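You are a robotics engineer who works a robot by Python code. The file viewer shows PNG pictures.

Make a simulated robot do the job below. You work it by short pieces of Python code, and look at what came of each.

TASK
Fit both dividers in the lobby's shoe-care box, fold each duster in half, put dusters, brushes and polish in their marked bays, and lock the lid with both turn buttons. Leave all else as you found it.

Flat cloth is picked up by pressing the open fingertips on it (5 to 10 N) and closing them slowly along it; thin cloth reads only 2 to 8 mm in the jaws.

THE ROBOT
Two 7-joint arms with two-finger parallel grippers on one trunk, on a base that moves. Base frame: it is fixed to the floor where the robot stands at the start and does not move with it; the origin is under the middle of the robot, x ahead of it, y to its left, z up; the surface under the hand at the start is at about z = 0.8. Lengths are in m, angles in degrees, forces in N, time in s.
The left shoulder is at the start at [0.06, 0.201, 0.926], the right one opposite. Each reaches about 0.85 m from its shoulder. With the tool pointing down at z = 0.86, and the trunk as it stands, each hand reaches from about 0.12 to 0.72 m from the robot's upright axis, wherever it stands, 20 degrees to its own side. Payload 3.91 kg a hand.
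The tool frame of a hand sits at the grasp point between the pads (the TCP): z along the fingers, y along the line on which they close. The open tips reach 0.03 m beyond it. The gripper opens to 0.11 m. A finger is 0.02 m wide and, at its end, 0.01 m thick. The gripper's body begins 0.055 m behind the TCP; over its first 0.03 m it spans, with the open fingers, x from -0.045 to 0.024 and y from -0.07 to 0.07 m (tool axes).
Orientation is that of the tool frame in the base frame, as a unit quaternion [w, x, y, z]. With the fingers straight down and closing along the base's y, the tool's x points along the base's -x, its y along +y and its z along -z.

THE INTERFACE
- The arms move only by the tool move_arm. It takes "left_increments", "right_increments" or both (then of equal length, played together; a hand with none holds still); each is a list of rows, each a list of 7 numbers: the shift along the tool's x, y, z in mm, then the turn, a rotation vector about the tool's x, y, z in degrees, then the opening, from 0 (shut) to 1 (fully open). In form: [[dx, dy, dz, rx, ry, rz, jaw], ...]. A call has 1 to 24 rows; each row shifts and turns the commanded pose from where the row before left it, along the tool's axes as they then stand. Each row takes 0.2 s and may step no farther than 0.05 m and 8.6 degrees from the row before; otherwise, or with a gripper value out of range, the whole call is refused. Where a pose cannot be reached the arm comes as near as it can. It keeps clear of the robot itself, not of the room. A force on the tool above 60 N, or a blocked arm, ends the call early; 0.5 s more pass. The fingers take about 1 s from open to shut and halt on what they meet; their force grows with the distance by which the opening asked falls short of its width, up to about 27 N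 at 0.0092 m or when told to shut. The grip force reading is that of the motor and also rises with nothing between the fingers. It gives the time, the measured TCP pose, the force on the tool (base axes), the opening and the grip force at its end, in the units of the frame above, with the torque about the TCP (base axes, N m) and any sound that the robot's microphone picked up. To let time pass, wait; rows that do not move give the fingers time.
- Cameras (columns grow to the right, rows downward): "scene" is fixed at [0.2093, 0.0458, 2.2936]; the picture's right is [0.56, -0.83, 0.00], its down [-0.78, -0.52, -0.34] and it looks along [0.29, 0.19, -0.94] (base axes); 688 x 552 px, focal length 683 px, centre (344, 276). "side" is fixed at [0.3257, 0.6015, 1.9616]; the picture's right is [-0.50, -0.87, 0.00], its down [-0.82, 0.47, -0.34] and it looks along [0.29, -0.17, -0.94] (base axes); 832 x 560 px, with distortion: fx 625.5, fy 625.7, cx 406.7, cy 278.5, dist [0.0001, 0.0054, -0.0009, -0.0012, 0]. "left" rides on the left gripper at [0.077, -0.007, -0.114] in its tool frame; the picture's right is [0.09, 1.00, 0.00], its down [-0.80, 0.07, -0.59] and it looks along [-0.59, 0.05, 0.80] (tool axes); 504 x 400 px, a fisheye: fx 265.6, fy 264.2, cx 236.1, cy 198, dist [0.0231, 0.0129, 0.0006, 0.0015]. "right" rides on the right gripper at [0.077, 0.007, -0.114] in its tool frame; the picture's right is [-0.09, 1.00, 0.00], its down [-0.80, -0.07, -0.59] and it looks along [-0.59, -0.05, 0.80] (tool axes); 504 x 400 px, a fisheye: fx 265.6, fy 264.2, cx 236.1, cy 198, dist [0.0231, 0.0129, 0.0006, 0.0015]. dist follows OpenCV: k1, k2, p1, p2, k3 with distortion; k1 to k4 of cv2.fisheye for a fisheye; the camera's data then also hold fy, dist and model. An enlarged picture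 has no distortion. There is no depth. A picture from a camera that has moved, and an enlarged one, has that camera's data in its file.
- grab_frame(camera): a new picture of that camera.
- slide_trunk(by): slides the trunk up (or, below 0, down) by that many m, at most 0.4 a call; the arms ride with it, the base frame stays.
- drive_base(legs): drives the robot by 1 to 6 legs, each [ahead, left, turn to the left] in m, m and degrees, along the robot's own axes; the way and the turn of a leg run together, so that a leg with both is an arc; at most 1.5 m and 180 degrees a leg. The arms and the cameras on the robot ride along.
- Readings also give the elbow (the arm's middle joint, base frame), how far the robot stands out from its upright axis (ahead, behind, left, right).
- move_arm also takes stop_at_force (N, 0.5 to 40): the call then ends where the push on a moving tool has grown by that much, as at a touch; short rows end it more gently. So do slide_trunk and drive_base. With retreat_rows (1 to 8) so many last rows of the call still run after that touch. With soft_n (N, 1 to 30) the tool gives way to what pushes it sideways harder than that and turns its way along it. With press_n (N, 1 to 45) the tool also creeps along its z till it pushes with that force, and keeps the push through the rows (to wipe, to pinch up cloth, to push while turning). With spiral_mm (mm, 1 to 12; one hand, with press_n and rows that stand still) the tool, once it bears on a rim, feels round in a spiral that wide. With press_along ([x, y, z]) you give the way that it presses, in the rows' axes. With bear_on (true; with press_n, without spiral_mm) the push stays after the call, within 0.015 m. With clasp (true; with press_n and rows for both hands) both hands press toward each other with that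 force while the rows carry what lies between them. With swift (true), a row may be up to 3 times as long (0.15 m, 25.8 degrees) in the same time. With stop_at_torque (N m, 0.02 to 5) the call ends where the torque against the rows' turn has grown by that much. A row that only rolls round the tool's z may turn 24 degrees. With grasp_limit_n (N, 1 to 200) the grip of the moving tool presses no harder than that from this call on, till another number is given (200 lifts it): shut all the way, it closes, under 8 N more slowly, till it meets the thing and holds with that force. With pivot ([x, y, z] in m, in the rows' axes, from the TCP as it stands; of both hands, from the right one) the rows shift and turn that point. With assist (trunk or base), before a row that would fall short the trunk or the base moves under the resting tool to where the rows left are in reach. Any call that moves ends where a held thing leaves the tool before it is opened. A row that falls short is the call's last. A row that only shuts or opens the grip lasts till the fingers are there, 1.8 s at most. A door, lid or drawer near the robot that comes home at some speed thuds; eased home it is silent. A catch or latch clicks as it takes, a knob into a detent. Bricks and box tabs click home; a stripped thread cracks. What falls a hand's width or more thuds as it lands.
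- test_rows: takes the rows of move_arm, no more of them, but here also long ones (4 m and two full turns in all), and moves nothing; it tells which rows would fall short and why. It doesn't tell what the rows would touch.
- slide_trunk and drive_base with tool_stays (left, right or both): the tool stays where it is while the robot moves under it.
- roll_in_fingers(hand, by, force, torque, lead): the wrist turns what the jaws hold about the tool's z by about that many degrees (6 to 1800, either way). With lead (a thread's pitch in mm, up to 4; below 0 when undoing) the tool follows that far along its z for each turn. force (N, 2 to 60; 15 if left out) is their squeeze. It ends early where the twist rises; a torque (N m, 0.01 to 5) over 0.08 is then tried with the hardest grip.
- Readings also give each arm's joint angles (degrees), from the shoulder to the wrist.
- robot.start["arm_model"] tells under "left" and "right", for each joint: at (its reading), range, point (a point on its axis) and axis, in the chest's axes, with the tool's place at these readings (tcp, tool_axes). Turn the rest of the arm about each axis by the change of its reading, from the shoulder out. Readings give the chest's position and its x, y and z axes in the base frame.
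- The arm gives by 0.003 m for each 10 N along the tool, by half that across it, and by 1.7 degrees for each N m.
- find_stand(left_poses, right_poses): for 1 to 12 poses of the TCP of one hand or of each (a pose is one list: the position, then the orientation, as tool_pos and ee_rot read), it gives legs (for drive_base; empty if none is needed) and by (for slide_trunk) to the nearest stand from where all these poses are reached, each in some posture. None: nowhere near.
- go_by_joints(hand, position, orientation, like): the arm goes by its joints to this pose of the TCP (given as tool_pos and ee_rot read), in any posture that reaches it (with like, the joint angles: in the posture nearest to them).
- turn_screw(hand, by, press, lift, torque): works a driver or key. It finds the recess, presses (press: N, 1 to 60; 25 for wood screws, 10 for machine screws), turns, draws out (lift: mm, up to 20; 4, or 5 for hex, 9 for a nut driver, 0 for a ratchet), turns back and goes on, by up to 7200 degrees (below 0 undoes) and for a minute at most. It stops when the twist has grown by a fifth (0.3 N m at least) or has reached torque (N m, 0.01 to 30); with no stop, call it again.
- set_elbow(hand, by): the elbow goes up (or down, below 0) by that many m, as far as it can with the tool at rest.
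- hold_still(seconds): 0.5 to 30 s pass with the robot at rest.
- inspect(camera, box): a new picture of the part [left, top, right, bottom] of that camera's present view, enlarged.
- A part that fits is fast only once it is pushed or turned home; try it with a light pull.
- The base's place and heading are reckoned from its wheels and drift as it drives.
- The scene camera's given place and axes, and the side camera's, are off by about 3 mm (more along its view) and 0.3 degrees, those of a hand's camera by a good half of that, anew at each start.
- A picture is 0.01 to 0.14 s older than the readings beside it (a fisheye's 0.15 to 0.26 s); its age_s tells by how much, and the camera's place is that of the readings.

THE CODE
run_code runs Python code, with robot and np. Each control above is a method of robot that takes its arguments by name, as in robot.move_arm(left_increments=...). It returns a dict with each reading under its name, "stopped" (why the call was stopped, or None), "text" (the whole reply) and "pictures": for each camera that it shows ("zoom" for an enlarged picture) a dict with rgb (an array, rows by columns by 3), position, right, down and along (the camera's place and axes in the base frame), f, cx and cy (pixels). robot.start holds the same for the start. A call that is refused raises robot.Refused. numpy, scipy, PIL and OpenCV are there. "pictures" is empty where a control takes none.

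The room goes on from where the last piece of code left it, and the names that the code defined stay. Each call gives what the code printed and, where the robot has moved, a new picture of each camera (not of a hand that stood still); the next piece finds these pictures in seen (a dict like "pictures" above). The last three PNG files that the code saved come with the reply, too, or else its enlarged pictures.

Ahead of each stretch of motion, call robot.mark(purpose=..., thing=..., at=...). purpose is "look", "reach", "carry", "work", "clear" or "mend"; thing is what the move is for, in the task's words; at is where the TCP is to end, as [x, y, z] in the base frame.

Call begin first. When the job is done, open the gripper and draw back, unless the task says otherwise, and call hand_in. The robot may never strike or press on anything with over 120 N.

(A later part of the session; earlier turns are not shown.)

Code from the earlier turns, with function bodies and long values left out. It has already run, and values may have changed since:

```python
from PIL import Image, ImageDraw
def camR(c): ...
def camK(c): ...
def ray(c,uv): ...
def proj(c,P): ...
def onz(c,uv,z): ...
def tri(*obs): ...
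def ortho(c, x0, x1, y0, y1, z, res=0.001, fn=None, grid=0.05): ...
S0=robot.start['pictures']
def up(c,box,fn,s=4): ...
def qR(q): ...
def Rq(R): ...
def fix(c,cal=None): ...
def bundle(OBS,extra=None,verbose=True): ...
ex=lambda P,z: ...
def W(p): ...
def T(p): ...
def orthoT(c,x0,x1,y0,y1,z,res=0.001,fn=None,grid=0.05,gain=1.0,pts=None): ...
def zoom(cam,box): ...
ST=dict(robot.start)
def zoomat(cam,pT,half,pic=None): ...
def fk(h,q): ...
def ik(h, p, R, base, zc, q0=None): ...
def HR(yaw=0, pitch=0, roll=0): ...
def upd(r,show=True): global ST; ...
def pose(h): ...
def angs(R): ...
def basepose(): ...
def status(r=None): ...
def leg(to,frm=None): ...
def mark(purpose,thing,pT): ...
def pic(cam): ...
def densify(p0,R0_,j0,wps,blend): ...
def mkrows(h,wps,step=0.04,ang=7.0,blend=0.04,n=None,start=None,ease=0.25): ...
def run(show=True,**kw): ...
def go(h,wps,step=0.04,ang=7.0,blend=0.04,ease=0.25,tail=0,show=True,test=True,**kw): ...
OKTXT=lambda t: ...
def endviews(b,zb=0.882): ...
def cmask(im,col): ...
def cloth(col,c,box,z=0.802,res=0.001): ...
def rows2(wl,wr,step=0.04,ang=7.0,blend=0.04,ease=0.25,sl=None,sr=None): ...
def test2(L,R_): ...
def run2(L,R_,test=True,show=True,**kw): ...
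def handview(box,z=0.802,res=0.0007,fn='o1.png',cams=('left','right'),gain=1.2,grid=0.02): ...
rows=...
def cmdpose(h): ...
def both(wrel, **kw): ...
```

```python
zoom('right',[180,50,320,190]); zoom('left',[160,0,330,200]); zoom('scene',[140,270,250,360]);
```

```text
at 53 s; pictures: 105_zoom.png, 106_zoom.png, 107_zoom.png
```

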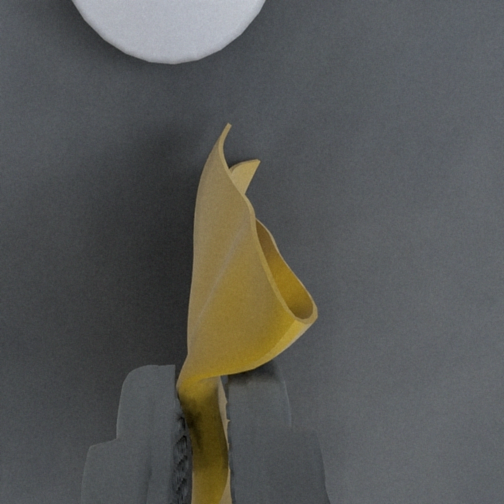

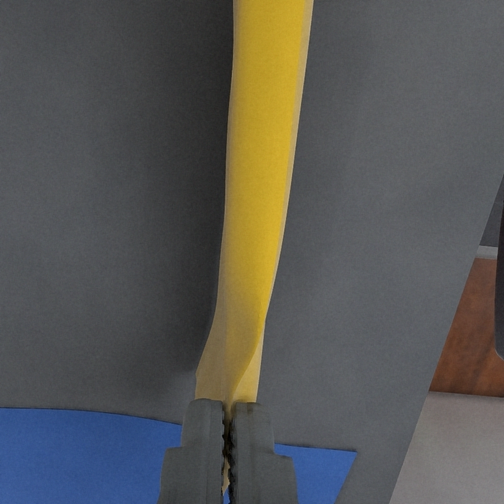

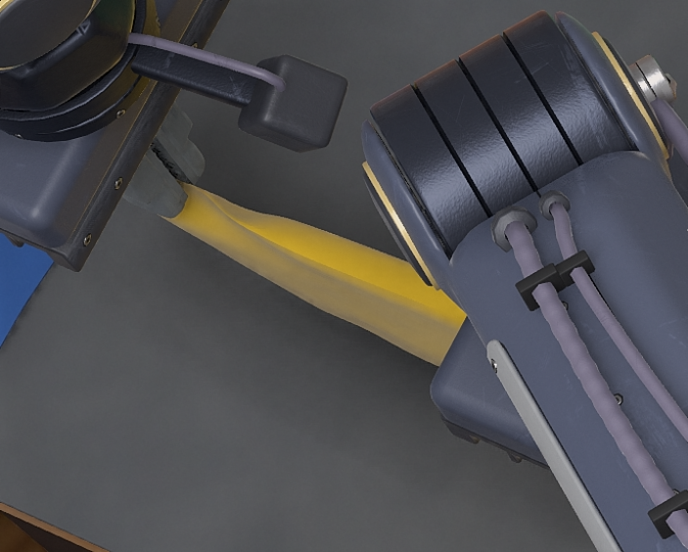

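```python
mark('work','yellow duster',(0.62,0.366,0.843))
r=both([((0.025,0,-0.016),HR(90,-5)),((0.145,0,-0.102),HR(90,-30))],step=0.018,blend=0.02)
zoom('right',[130,30,370,230]); 
```

```text
t 56.7 stopped: None base [0.1415 0.3638 0.    ] chest z 0.9253 out [0.64, 0.29, 0.36, 0.29]
  left [0.6194 0.5458 0.8424] [ 90.2 -30.1  -0.2] F [-0.  -0.6  0.1] M [-0.04 -0.03  0.02] w 0.0024 gf 17.8 q [  2.  47.  13.  72. -21.  96. 110.] el [0.4493 0.6491 1.139 ]
  right [0.6198 0.3658 0.8424] [ 90.3 -29.8  -0.4] F [0.2 0.6 1. ] M [ 0.03 -0.03 -0.02] w 0.0084 gf 21.7 q [-19.  60.  10.  60. -12.  97. -56.] el [0.4798 0.1903 1.117 ]
  > left joints allow a turn about the tool's z of: [300.0, -120.0]
  > right joints allow a turn about the tool's z of: [260.0, -130.0]
at 57 s; pictures: scene, right, left, side, 110_zoom.png
```

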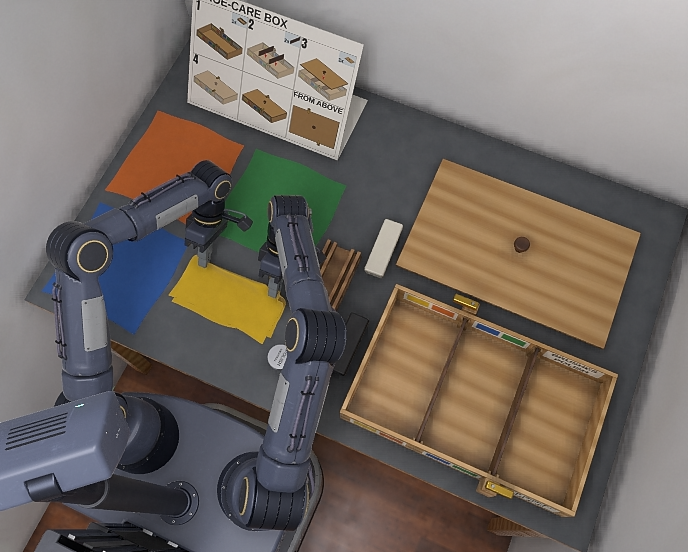

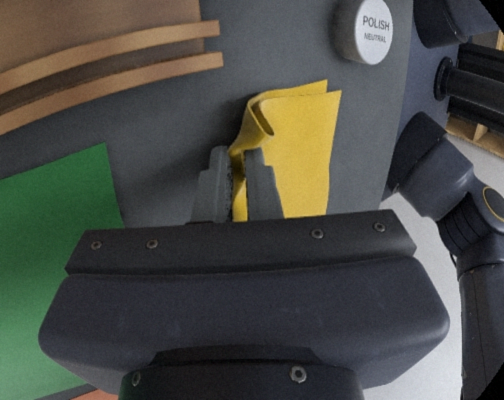

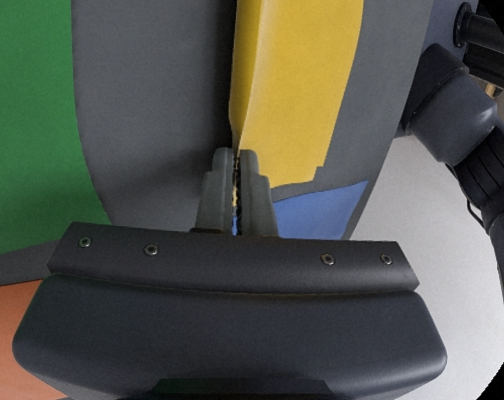

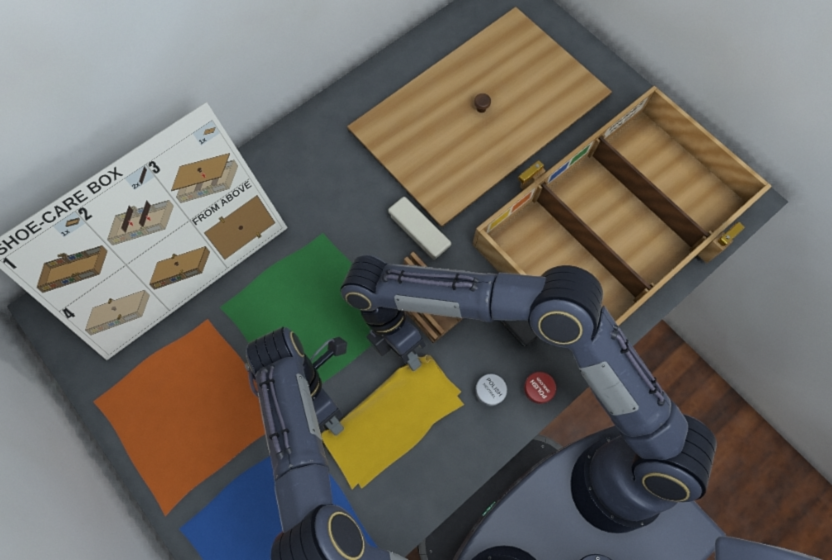

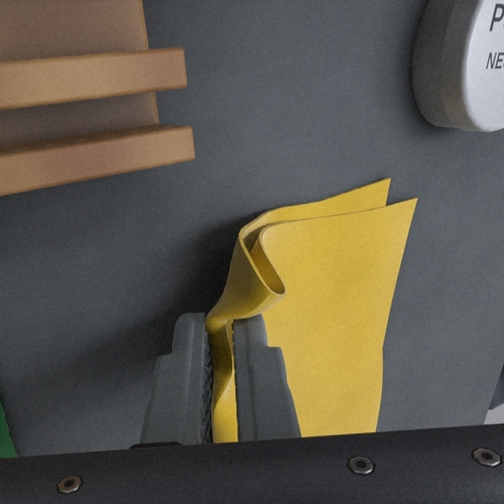

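```python
mark('clear','yellow duster',(0.70,0.366,0.90))
r=run(left_increments=[[0,0,0,0,0,0,0.2]],right_increments=[[0,0,0,0,0,0,0.2]],show=False)
r=both([((0.045,0,0.002),HR(90,-28),0.2),((0.09,0,0.06),HR(90,0),0.45)],step=0.02,blend=0.02)
```

```text
t 59.9 stopped: None base [0.1415 0.3638 0.    ] chest z 0.9257 out [0.62, 0.29, 0.36, 0.29]
  left [0.7094 0.5458 0.9026] [89.8 -0.2 -0.3] F [0. 0. 0.] M [-0.01 -0.01  0.  ] w 0.0483 gf 0.1 q [ -1.  40.  14.  68. -29.  79. 109.] el [0.4185 0.6476 1.171 ]
  right [0.7103 0.3655 0.9021] [89.9  0.   0.3] F [-0.2  0.2  0.3] M [-0.02 -0.02  0.  ] w 0.0507 gf 0.0 q [-24.  53.   7.  56. -23.  81. -56.] el [0.4498 0.1927 1.153 ]
  > left joints allow a turn about the tool's z of: [300.0, -70.0]
  > right joints allow a turn about the tool's z of: [250.0, -120.0]
at 60 s; pictures: scene, right, left, side
```

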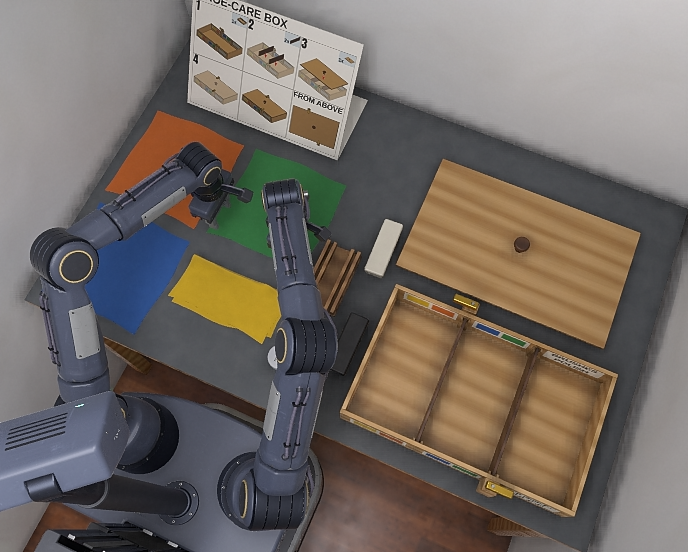

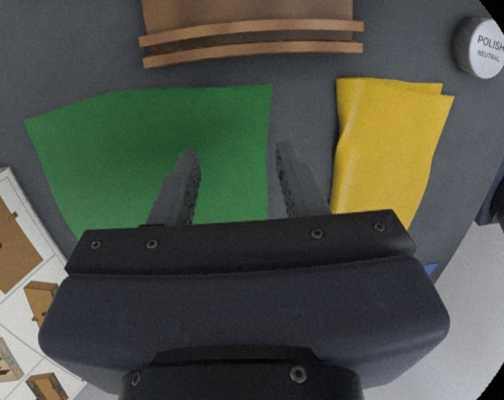

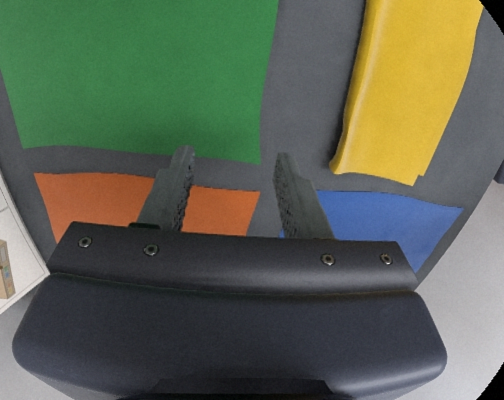

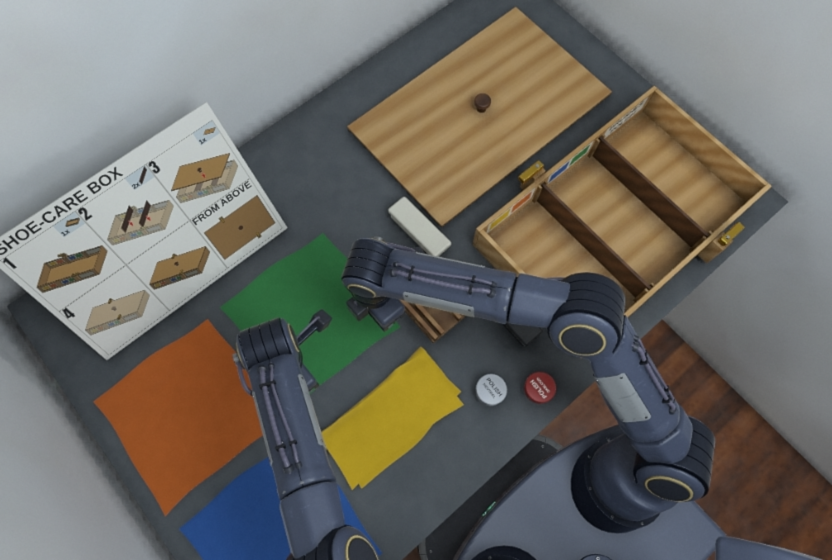

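```python
def fixedview(box,z=0.803,res=0.0007,fn='o1.png',gain=1.3,grid=0.02):
    row=[]
    for cam in('scene','side'):
        c=fix(S0[cam]); uv=proj(c,W([[a,b,z] for a in box[:2] for b in box[2:]])); h,w=c['rgb'].shape[:2]
        zz=zoom(cam,[max(0,uv[:,0].min()-3),max(0,uv[:,1].min()-3),min(w,uv[:,0].max()+3),min(h,uv[:,1].max()+3)])
        orthoT(fix(zz),*box,z,res,fn,grid,gain); row.append(np.array(Image.open(fn)))
    Image.fromarray(np.hstack(row)).save(fn)
fixedview((0.44,0.68,0.30,0.62))
# table's left leg / side panel in the start pictures
c=fix(S0['scene'])
for z in (0.0,0.4,0.75): print(z,T(onz(c,[(88,328),(148,366),(140,373),(100,342)],z)))
up(S0['scene'],(60,300,190,400),'o2.png',6)
for base,zc,tg in [((0.155,0.456,0),1.0,0.456),((0.155,0.55,4),1.03,0.736),((0.155,0.56,9),1.03,0.736)]:
    for h,db in(('left',0.09),('right',-0.09)):
        for z in (0.83,0.945):
            q,e,P=ik(h,(0.811,tg+db,z),HR(90),base,zc,ST[h+'_joint angles']); print(base,h,z,np.round(q),round(e,1),P[3])
```

```text
0.0 [[0.4457 1.1025 0.    ]
 [0.4124 0.8441 0.    ]
 [0.3802 0.857  0.    ]
 [0.4192 1.0382 0.    ]]
0.4 [[0.4052 0.9118 0.4   ]
 [0.3777 0.6984 0.4   ]
 [0.3511 0.7091 0.4   ]
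 [0.3833 0.8586 0.4   ]]
0.75 [[0.3698 0.7448 0.75  ]
 [0.3473 0.5709 0.75  ]
 [0.3257 0.5796 0.75  ]
 [0.3519 0.7015 0.75  ]]
(0.155, 0.456, 0) left 0.83 [ -7.  71.  11.  41. -31.  75. 112.] 0.0 [0.531  0.6564 1.1172]
(0.155, 0.456, 0) left 0.945 [-11.  66.  12.  32. -30.  90. 109.] 0.0 [0.5159 0.6473 1.1518]
(0.155, 0.456, 0) right 0.83 [ -9.  71.   5.  41. -25.  74. -70.] 0.0 [0.5288 0.2652 1.122 ]
(0.155, 0.456, 0) right 0.945 [-13.  66.   5.  31. -24.  89. -73.] 0.0 [0.5134 0.2723 1.1552]
(0.155, 0.55, 4) left 0.83 [  6.  71.  12.  37. -32.  74.  94.] 0.0 [0.512  0.8447 1.1223]
(0.155, 0.55, 4) left 0.945 [  2.  65.  12.  31. -31.  87.  92.] 0.0 [0.4994 0.8346 1.1642]
(0.155, 0.55, 4) right 0.83 [-21.  95.   8.   4. -27.  88. -62.] 1.7 [0.5316 0.4995 1.0428]
(0.155, 0.55, 4) right 0.945 [-24.  86.  16.   4. -34.  96. -62.] 7.1 [0.5256 0.4951 1.1012]
(0.155, 0.56, 9) left 0.83 [ -1.  78.  12.  27. -32.  78.  92.] 0.0 [0.5055 0.8374 1.0973]
(0.155, 0.56, 9) left 0.945 [ -5.  74.  12.  17. -31.  93.  89.] 0.0 [0.4996 0.8218 1.1316]
(0.155, 0.56, 9) right 0.83 [-15.  82.   4.  28. -24.  77. -58.] 0.0 [0.5531 0.4851 1.1055]
(0.155, 0.56, 9) right 0.945 [-19.  77.   5.  18. -24.  92. -60.] 0.0 [0.5407 0.4904 1.1391]
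at 60 s; pictures: o1.png, o2.png
```

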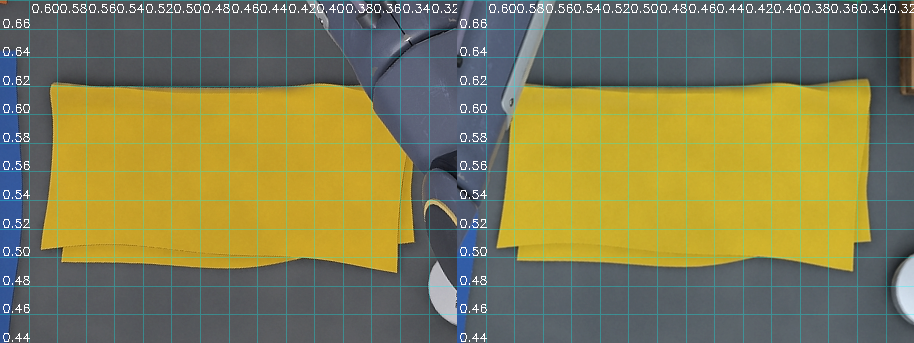

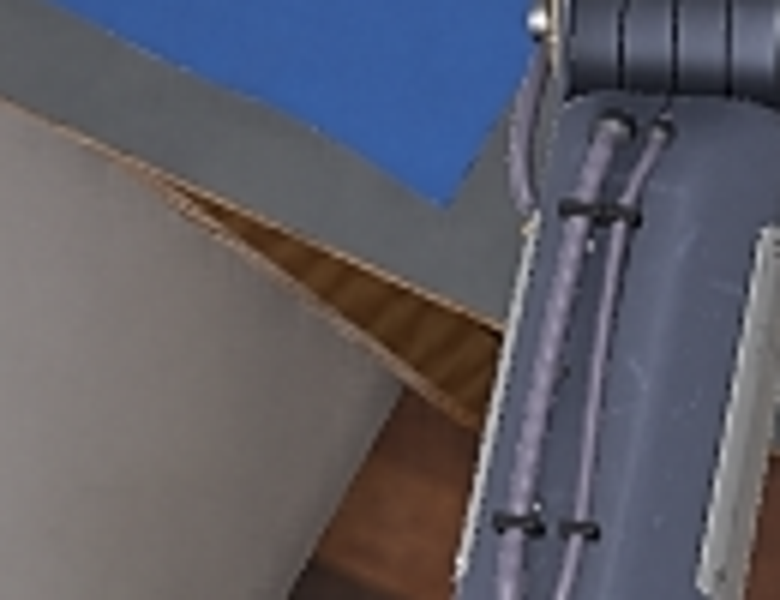

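```python
mark('reach','green duster',(0.811,0.366,0.83))
r=upd(robot.drive_base(legs=[leg((0.153,0.456,0))],tool_stays='both'),False)
r=upd(robot.slide_trunk(by=0.095,tool_stays='both'))
wl=[((0.811,0.546,0.895),HR(90),0.5),((0.811,0.546,0.84),HR(90),0.5)]
wr=[((0.811,0.366,0.895),HR(90),0.5),((0.811,0.366,0.84),HR(90),0.5)]
L,R_=rows2(wl,wr,step=0.03,blend=0.04)
r=run2(L,R_)
handview((0.66,0.96,0.30,0.62))
```

```text
t 64.5 stopped: None base [0.1519 0.4509 0.1   ] chest z 1.0181 out [0.61, 0.29, 0.32, 0.3]
  left [0.71   0.5432 0.9023] [89.8 -0.2 -0.3] F [ 0.1  0.1 -0.1] M [-0.02  0.01  0.  ] w 0.0483 gf 0.0 q [ -8.  49.  12.  75. -31.  65. 122.] el [0.4666 0.6938 1.238 ]
  right [0.7105 0.3618 0.9016] [89.9  0.   0.3] F [ 0.1 -0.4  0. ] M [ 0.07  0.03 -0.01] w 0.0507 gf 0.0 q [-12.  49.   4.  76. -25.  63. -61.] el [0.462 0.227 1.247]
t 66.3 stopped: None base [0.1519 0.4509 0.1   ] chest z 1.0182 out [0.71, 0.29, 0.29, 0.29]
  left [0.8114 0.5461 0.84  ] [89.7 -0.  -0.2] F [0.3 0.3 0.1] M [-0.04  0.03  0.01] w 0.0543 gf 0.0 q [ -7.  71.   9.  43. -30.  73. 111.] el [0.5294 0.6539 1.138 ]
  right [0.8109 0.367  0.8406] [90.   0.1 -0.1] F [0.1 0.5 0.1] M [-0.06  0.02 -0.01] w 0.0546 gf 0.2 q [-10.  71.   4.  43. -25.  72. -70.] el [0.5277 0.2639 1.142 ]
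  > left joints allow a turn about the tool's z of: [290.0, -70.0]
  > right joints allow a turn about the tool's z of: [260.0, -110.0]
at 66 s; pictures: scene, right, left, side, o1.png
```

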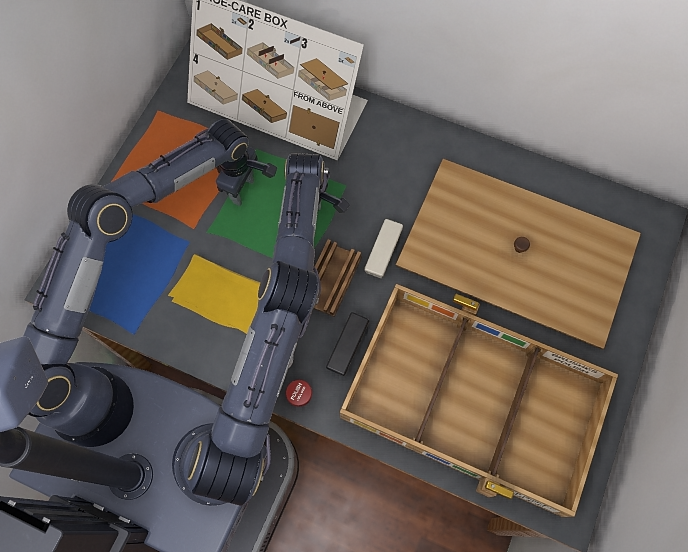

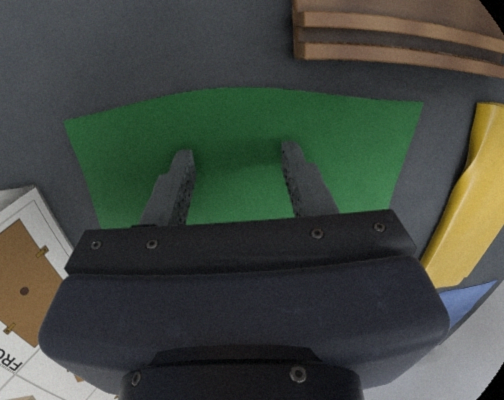

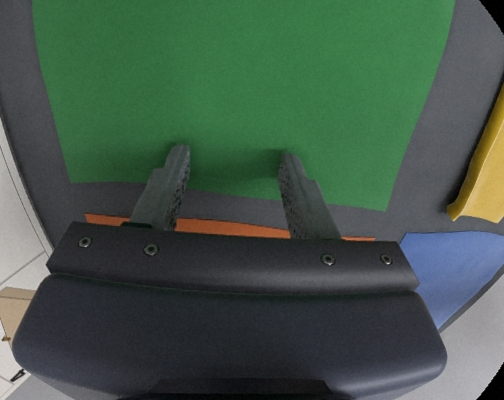

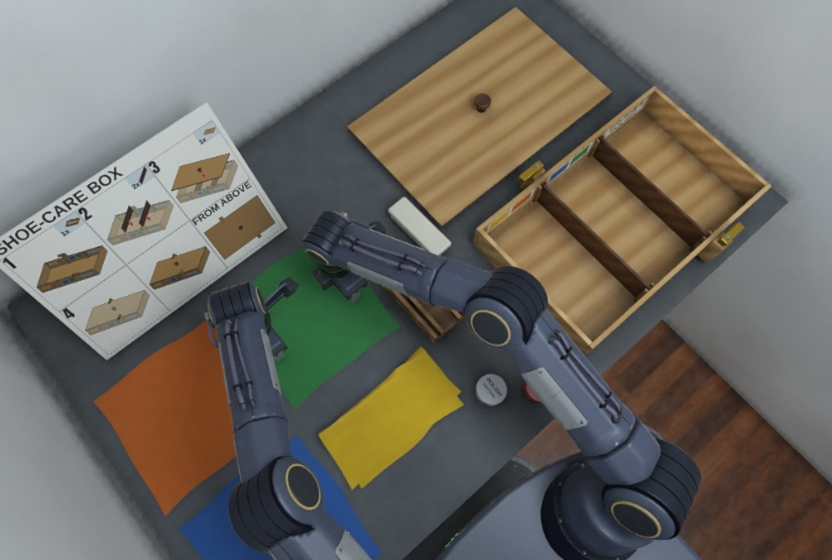

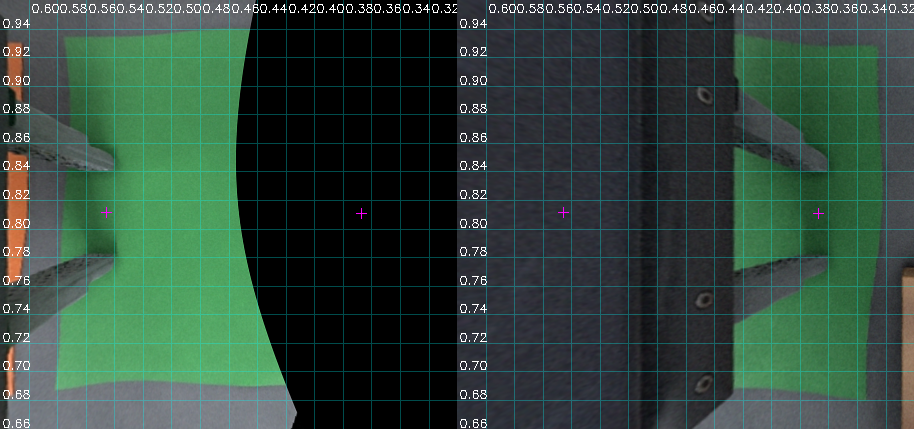

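```python
def pinch(j0=0.5,N=7,down=5.0,n=8):
    rows=[[0,0,down/2,0,0,0,j0]]*2+[[0,0,0,0,0,0,j0]]*4+[[0,0,0,0,0,0,float(j)] for j in np.linspace(j0,0,n+1)[1:]]+[[0,0,0,0,0,0,0]]*2
    return run(left_increments=rows,right_increments=rows,press_n=N)
mark('work','green duster',(0.811,0.366,0.831))
r=pinch()
handview((0.66,0.96,0.30,0.62))
if min(ST['left_grip_width'],ST['right_grip_width'])>0.0018:
    mark('work','green duster',(0.822,0.366,0.943))
    r=both([((0,0,0.06),HR(90)),((0.011,0,0.111),HR(90))],step=0.018,blend=0.05)
```

```text
t 75.0 stopped: None base [0.1519 0.4509 0.1   ] chest z 1.0182 out [0.71, 0.29, 0.29, 0.29]
  left [0.8116 0.5458 0.8316] [89.8  0.2 -0.1] F [-0.8 -0.1  7.4] M [-0.03 -0.01  0.  ] w 0.003 gf 22.4 q [ -7.  71.   9.  43. -30.  72. 111.] el [0.5312 0.6525 1.134 ]
  right [0.8118 0.3662 0.8314] [89.7 -0.  -0.2] F [-0.8 -1.4  6.1] M [0.02 0.06 0.01] w 0.0036 gf 9.9 q [-10.  72.   4.  42. -25.  72. -70.] el [0.531  0.2653 1.135 ]
  > left joints allow a turn about the tool's z of: [290.0, -70.0]
  > right joints allow a turn about the tool's z of: [260.0, -110.0]
t 77.9 stopped: None base [0.1519 0.4509 0.1   ] chest z 1.0182 out [0.72, 0.29, 0.29, 0.29]
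  left [0.8219 0.5459 0.9421] [89.8 -0.   0.4] F [-0.2 -0.3 -0.2] M [-0.   -0.02 -0.01] w 0.003 gf 22.8 q [-12.  68.   8.  29. -28.  88. 107.] el [0.5203 0.6372 1.158 ]
  right [0.8222 0.3669 0.9415] [90.3 -0.2 -0.1] F [-0.3  0.2  0.1] M [ 0.   -0.04 -0.01] w 0.0024 gf 7.3 q [-13.  69.   5.  28. -24.  88. -73.] el [0.5208 0.2763 1.158 ]
  > left joints allow a turn about the tool's z of: [280.0, -70.0]
  > right joints allow a turn about the tool's z of: [250.0, -100.0]
at 78 s; pictures: scene, right, left, side, o1.png
```

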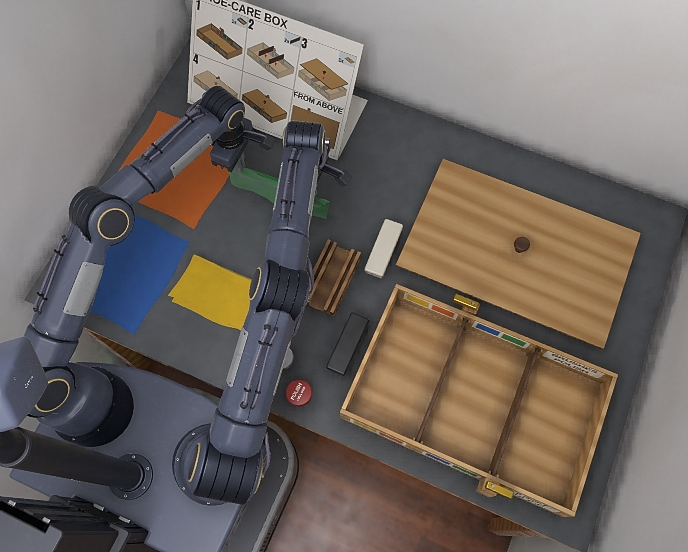

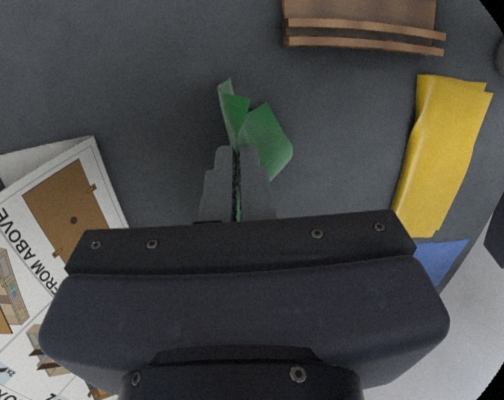

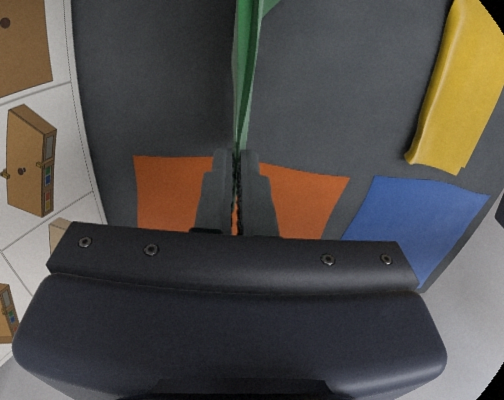

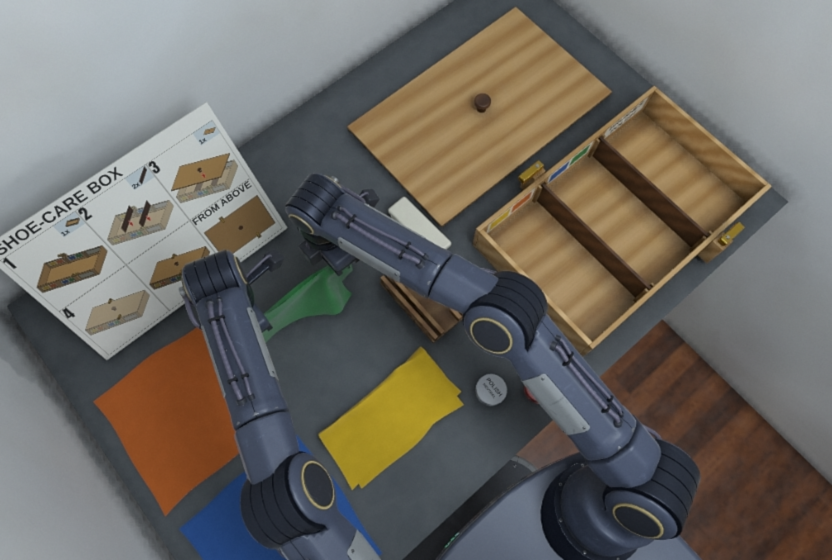

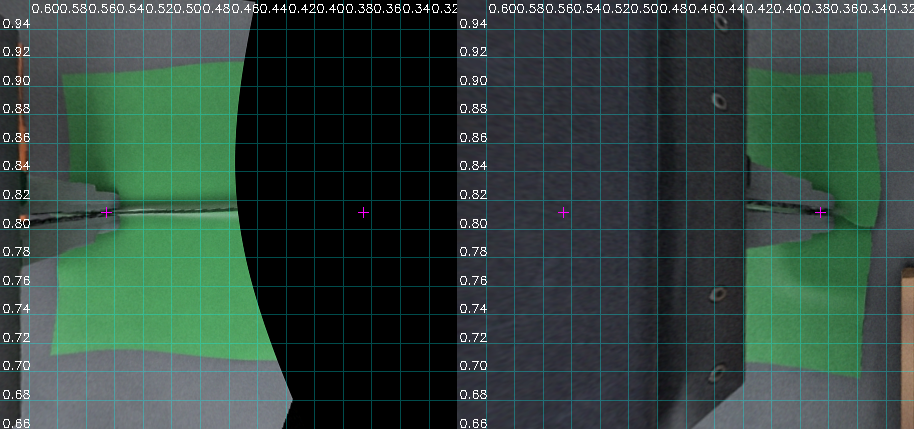

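```python
zoom('right',[180,60,330,230]); zoom('left',[160,0,330,200]); zoom('side',[245,235,385,350]);
```

```text
at 79 s; pictures: 131_zoom.png, 132_zoom.png, 133_zoom.png
```

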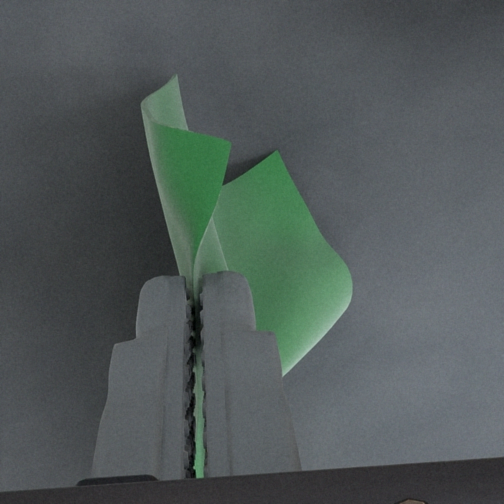

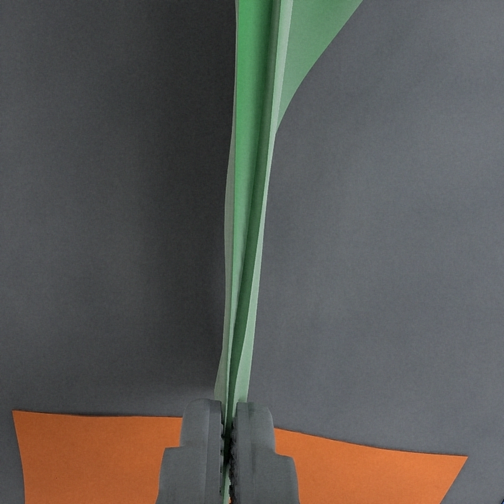

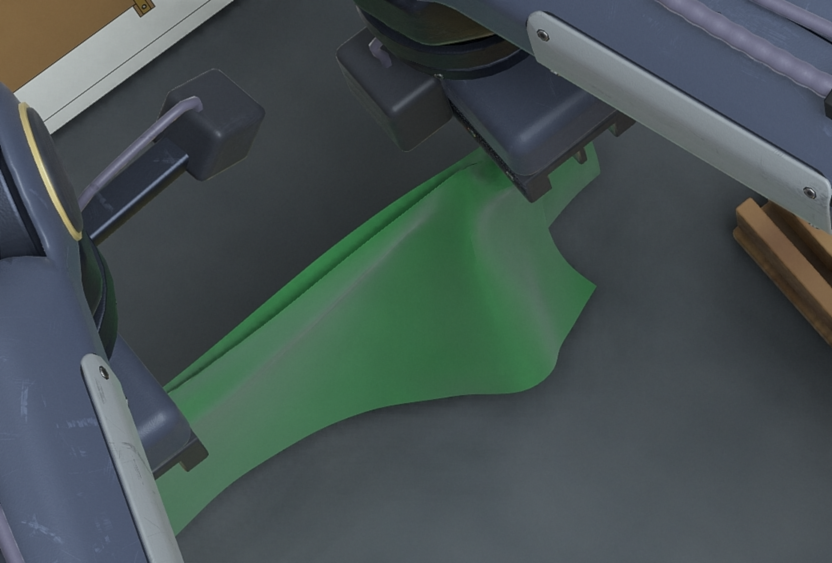

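```python
mark('work','green duster',(0.675,0.366,0.962))
r=both([((-0.03,0,0.028),HR(90)),((-0.147,0,0.022),HR(90))],step=0.02,blend=0.03,tail=2)
zoom('right',[180,40,330,210]); zoom('left',[160,0,330,200]); 
```

```text
t 81.6 stopped: None base [0.1519 0.4509 0.1   ] chest z 1.0204 out [0.58, 0.29, 0.32, 0.31]
  left [0.6743 0.5458 0.9629] [90.3 -0.4 -0.3] F [ 0.1 -0.3 -0.1] M [-0.01  0.02  0.  ] w 0.003 gf 22.1 q [-12.  40.  10.  81. -27.  69. 122.] el [0.4251 0.7003 1.28  ]
  right [0.6737 0.3662 0.9623] [90.3  0.2  0.1] F [ 0.   0.2 -0.1] M [ 0.01  0.02 -0.02] w 0.0024 gf 7.1 q [-16.  40.   5.  81. -24.  68. -59.] el [0.4216 0.2171 1.285 ]
  > left joints allow a turn about the tool's z of: [320.0, -110.0]
  > right joints allow a turn about the tool's z of: [290.0, -130.0]
at 82 s; pictures: scene, right, left, side, 136_zoom.png, 137_zoom.png
```

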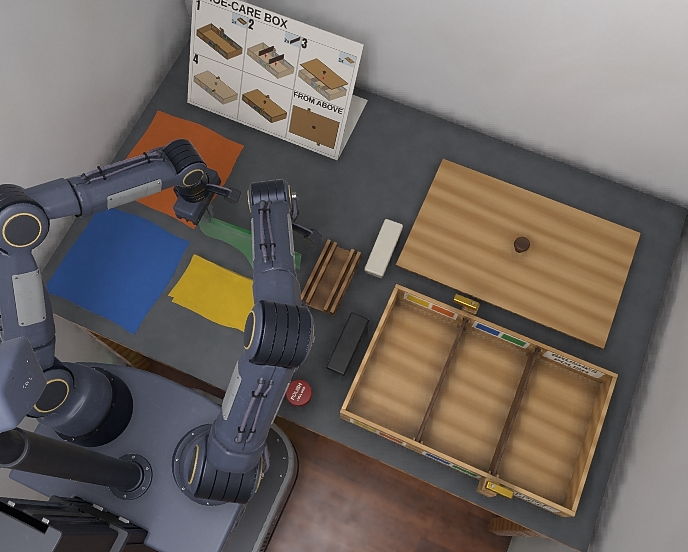

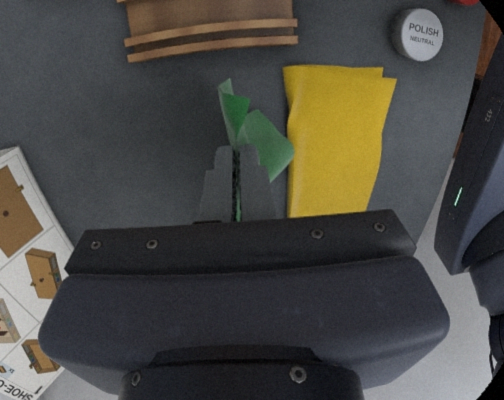

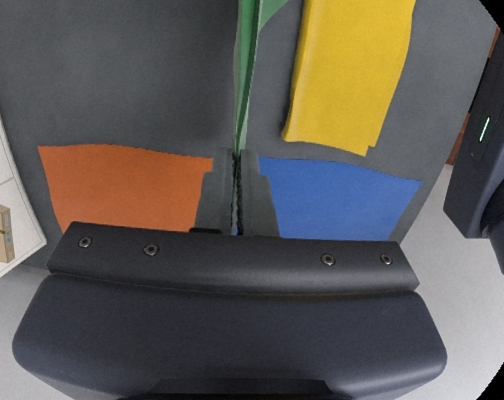

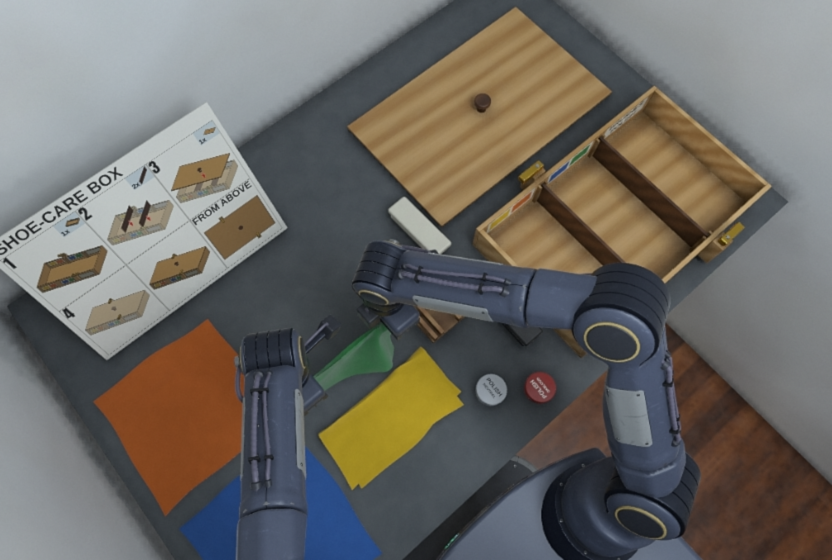

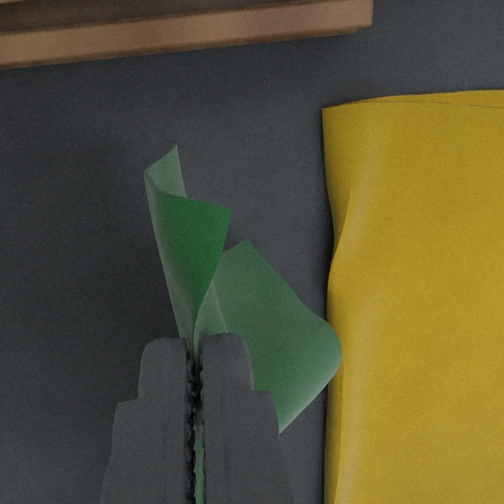

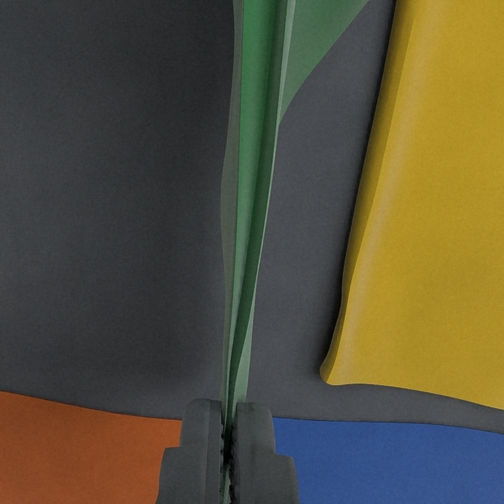

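```python
mark('work','green duster',(0.797,0.366,0.842))
r=both([((0.003,0,-0.022),HR(90)),((0.028,0,-0.042),HR(90,-3)),((0.123,0,-0.12),HR(90,-10))],step=0.018,blend=0.02)
zoom('right',[150,40,380,230]); 
```

```text
t 85.2 stopped: None base [0.1519 0.4509 0.1   ] chest z 1.021 out [0.73, 0.29, 0.29, 0.29]
  left [0.7981 0.5459 0.8439] [90.  -9.5 -0. ] F [-0.3 -0.6 -0.1] M [ 0.03 -0.06 -0.01] w 0.003 gf 22.4 q [ -8.  76.   9.  32. -26.  87. 107.] el [0.5379 0.6391 1.113 ]
  right [0.7967 0.3662 0.842 ] [89.9 -9.7  0.3] F [0.1 0.1 0.8] M [ 0.02  0.01 -0.02] w 0.0024 gf 6.8 q [ -9.  76.   5.  32. -22.  86. -73.] el [0.5375 0.2733 1.116 ]
  > left joints allow a turn about the tool's z of: [280.0, -70.0]
  > right joints allow a turn about the tool's z of: [250.0, -100.0]
at 85 s; pictures: scene, right, left, side, 141_zoom.png
```

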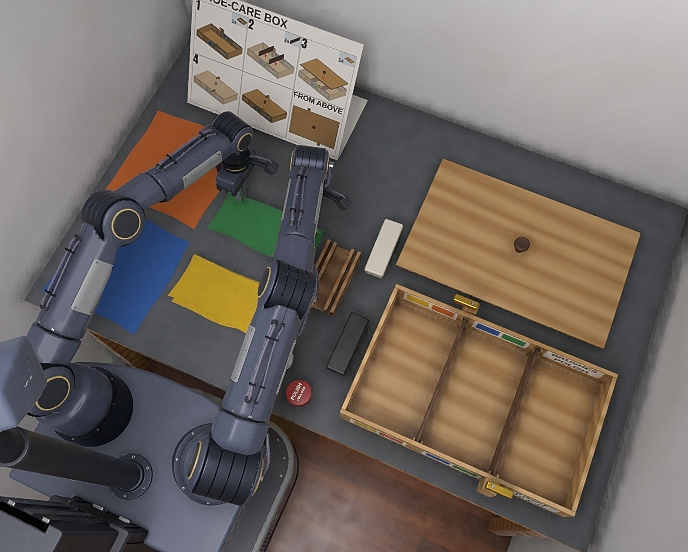

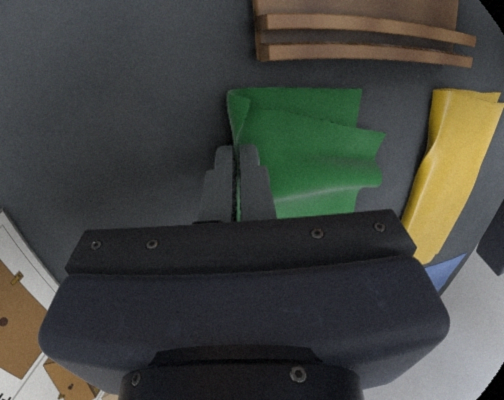

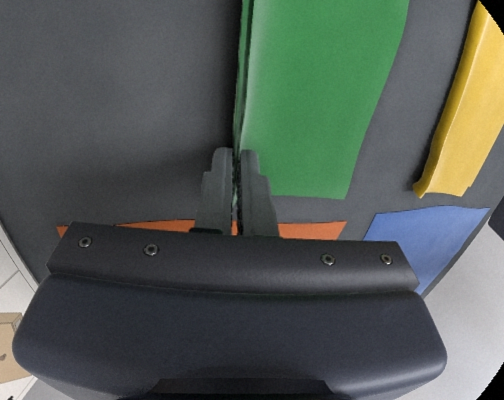

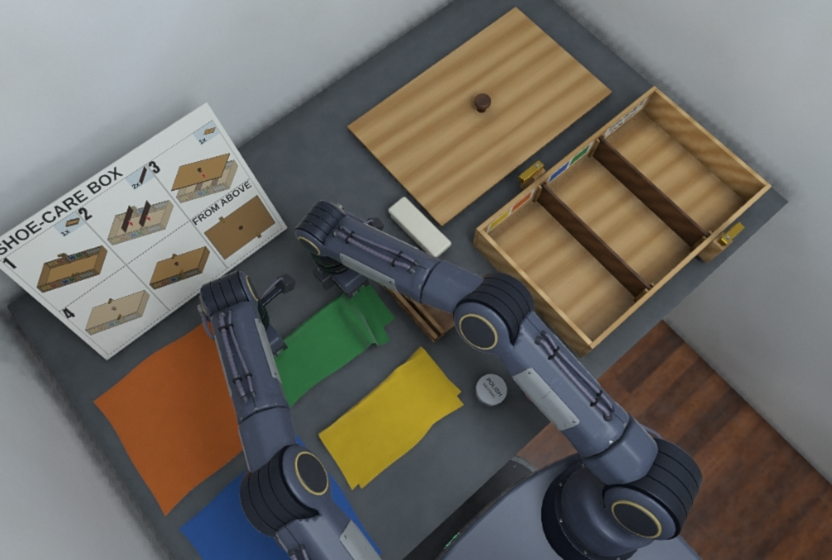

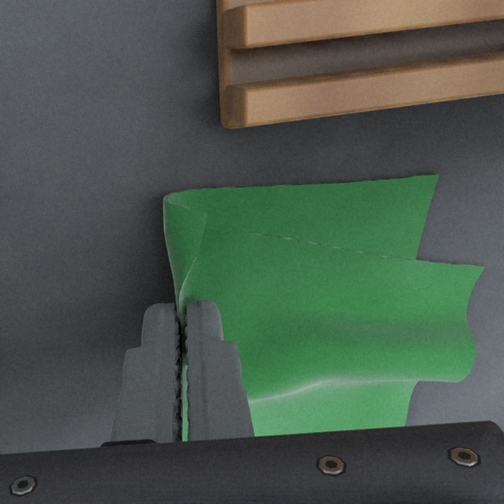

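```python
mark('clear','green duster',(0.80,0.366,0.91))
r=run(left_increments=[[0,0,0,0,0,0,0.2]],right_increments=[[0,0,0,0,0,0,0.2]],show=False)
r=both([((0.04,0,-0.001),HR(90,3),0.2),((0.035,0,0.04),HR(90,3),0.3),((0.0,0,0.065),HR(90,0),0.4)],step=0.02,blend=0.015)
handview((0.63,0.87,0.30,0.62))
```

```text
t 88.4 stopped: None base [0.1519 0.4509 0.1   ] chest z 1.0209 out [0.7, 0.29, 0.29, 0.29]
  left [0.7978 0.5456 0.9085] [90.1 -0.2  0.3] F [-0.1  0.1  0. ] M [-0.01  0.    0.  ] w 0.0429 gf 0.0 q [-11.  64.   7.  46. -26.  78. 111.] el [0.51   0.6533 1.182 ]
  right [0.797  0.3657 0.9068] [89.9  0.   0.2] F [-0.3  0.1  0.2] M [-0.01 -0.03 -0.01] w 0.0426 gf 0.0 q [-12.  63.   4.  46. -24.  77. -69.] el [0.5094 0.2581 1.185 ]
  > left joints allow a turn about the tool's z of: [290.0, -70.0]
  > right joints allow a turn about the tool's z of: [260.0, -110.0]
at 88 s; pictures: scene, right, left, side, o1.png
```

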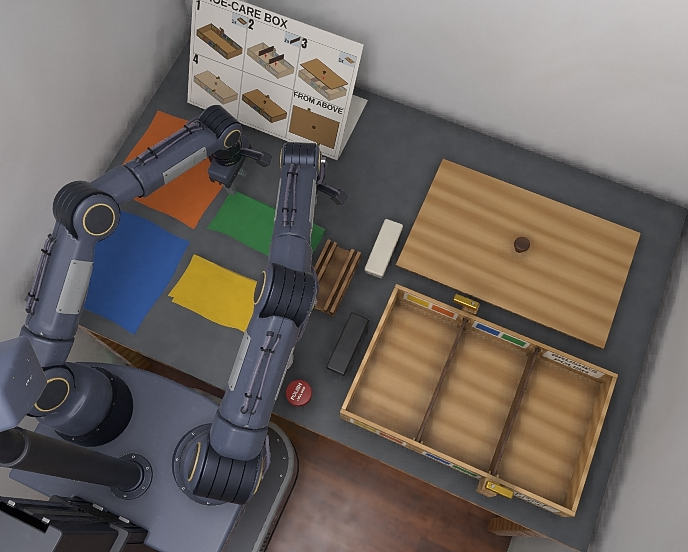

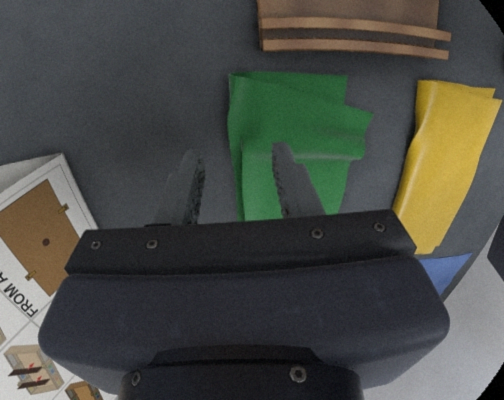

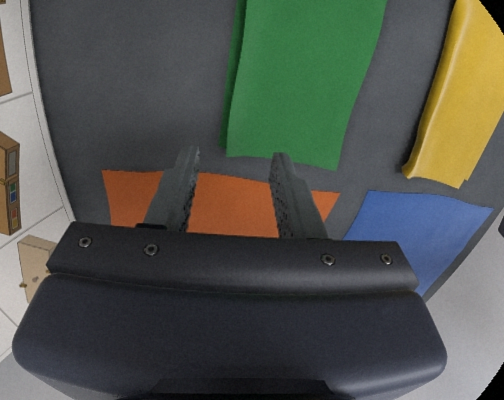

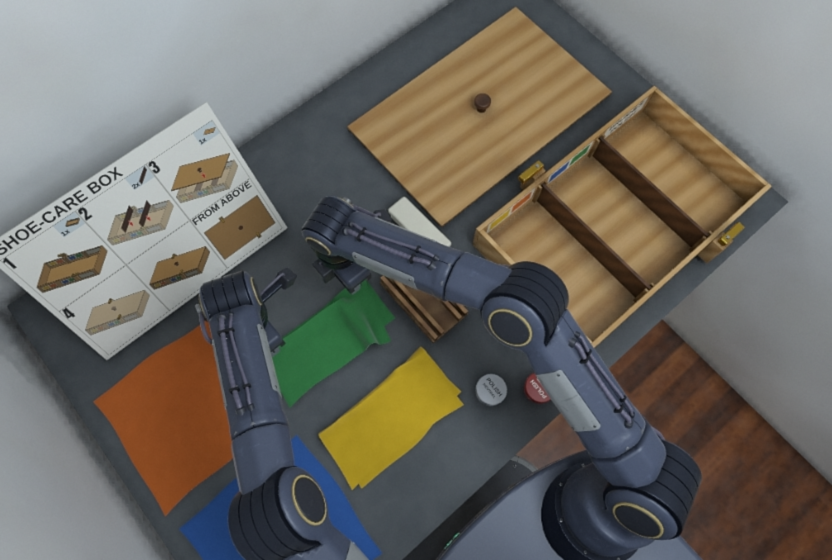

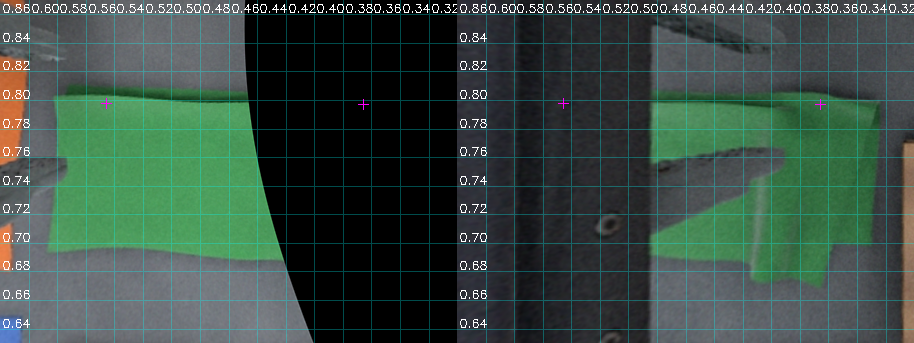

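```python
zoom('right',[215,55,385,225]); zoom('left',[200,40,380,200]); zoom('side',[265,270,405,415]);
```

```text
at 88 s; pictures: 149_zoom.png, 150_zoom.png, 151_zoom.png
```

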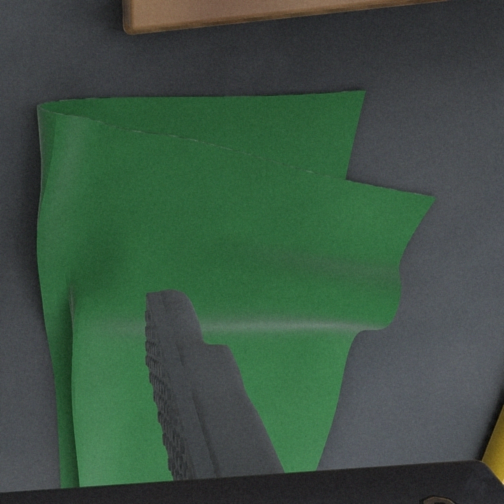

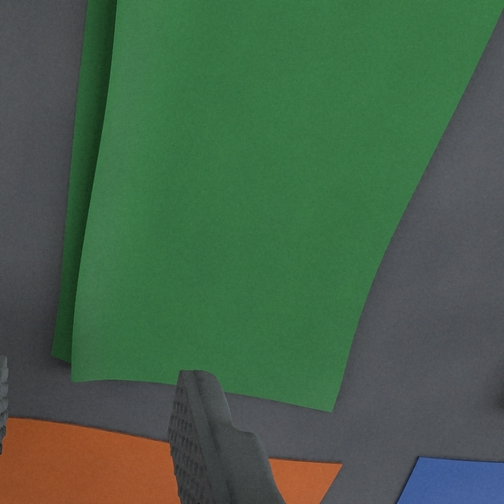

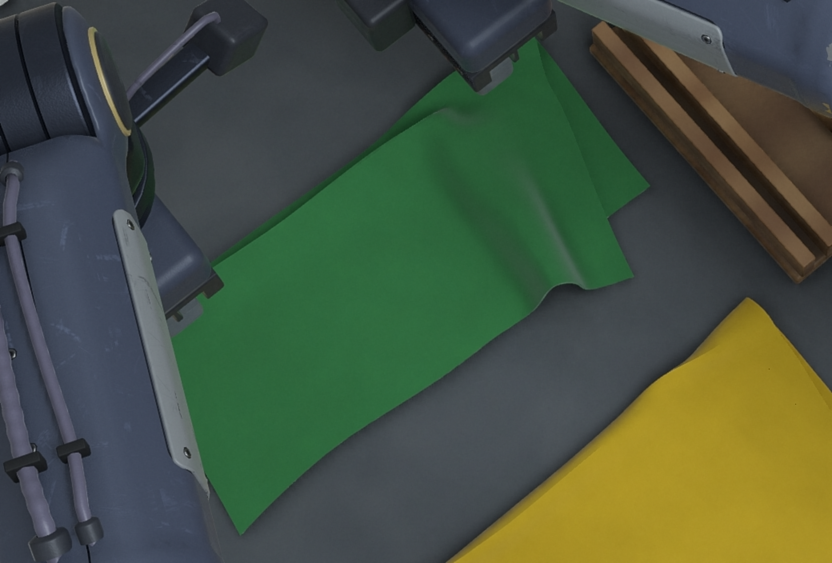

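```python
for h,b in(('left',0.834),('right',0.638)):
    for a,z in((0.525,0.83),(0.44,0.95),(0.58,0.84)):
        q,e,P=ik(h,(a,b,z),HR(90),basepose(),ST['chest position'][2],ST[h+'_joint angles']); print(h,a,np.round(q),round(e,1),P[3])
wl=[((0.525,0.834,0.90),HR(90),0.31),((0.525,0.834,0.84),HR(90),0.31)]
wr=[((0.525,0.638,0.90),HR(90),0.31),((0.525,0.638,0.84),HR(90),0.31)]
L,R_=rows2(wl,wr,step=0.04,blend=0.04)
mark('reach','blue duster',(0.525,0.638,0.831))
r=run2(L,R_)
handview((0.37,0.68,0.58,0.90))
```

```text
left 0.525 [ 26.  26.  -2. 112. -29.  36.  84.] 0.0 [0.3408 0.816  1.2862]
left 0.44 [ 11.  -2. -17. 121. -23.  54.  74.] 0.0 [0.1982 0.7648 1.3397]
left 0.58 [ 24.  30.   0. 101. -27.  43.  85.] 0.0 [0.3661 0.8171 1.2715]
right 0.525 [-48.  66.   3.  79. -20.  52. -26.] 0.0 [0.4187 0.4169 1.2278]
right 0.44 [-55.  50.   9.  87. -18.  63. -17.] 0.0 [0.3592 0.3728 1.2982]
right 0.58 [-43.  69.   4.  69. -21.  59. -31.] 0.0 [0.4415 0.4106 1.2077]
t 92.4 stopped: None base [0.1519 0.4509 0.1   ] chest z 1.0206 out [0.43, 0.29, 0.44, 0.3]
  left [0.5257 0.8344 0.8392] [90.1  0.3 -0.2] F [-0.5  0.2  0.3] M [-0.03 -0.06  0.01] w 0.0333 gf 0.1 q [ 27.  23.   0. 113. -30.  38.  85.] el [0.3316 0.8179 1.291 ]
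  right [0.5248 0.6385 0.8398] [89.9  0.1 -0.1] F [-0.1  0.3  0.2] M [-0.04 -0.01  0.  ] w 0.0354 gf 0.1 q [-47.  64.   5.  81. -23.  53. -24.] el [0.422  0.4091 1.234 ]
  > left joints allow a turn about the tool's z of: [280.0, -160.0]
  > right joints allow a turn about the tool's z of: [240.0, -170.0]
at 92 s; pictures: scene, right, left, side, o1.png
```

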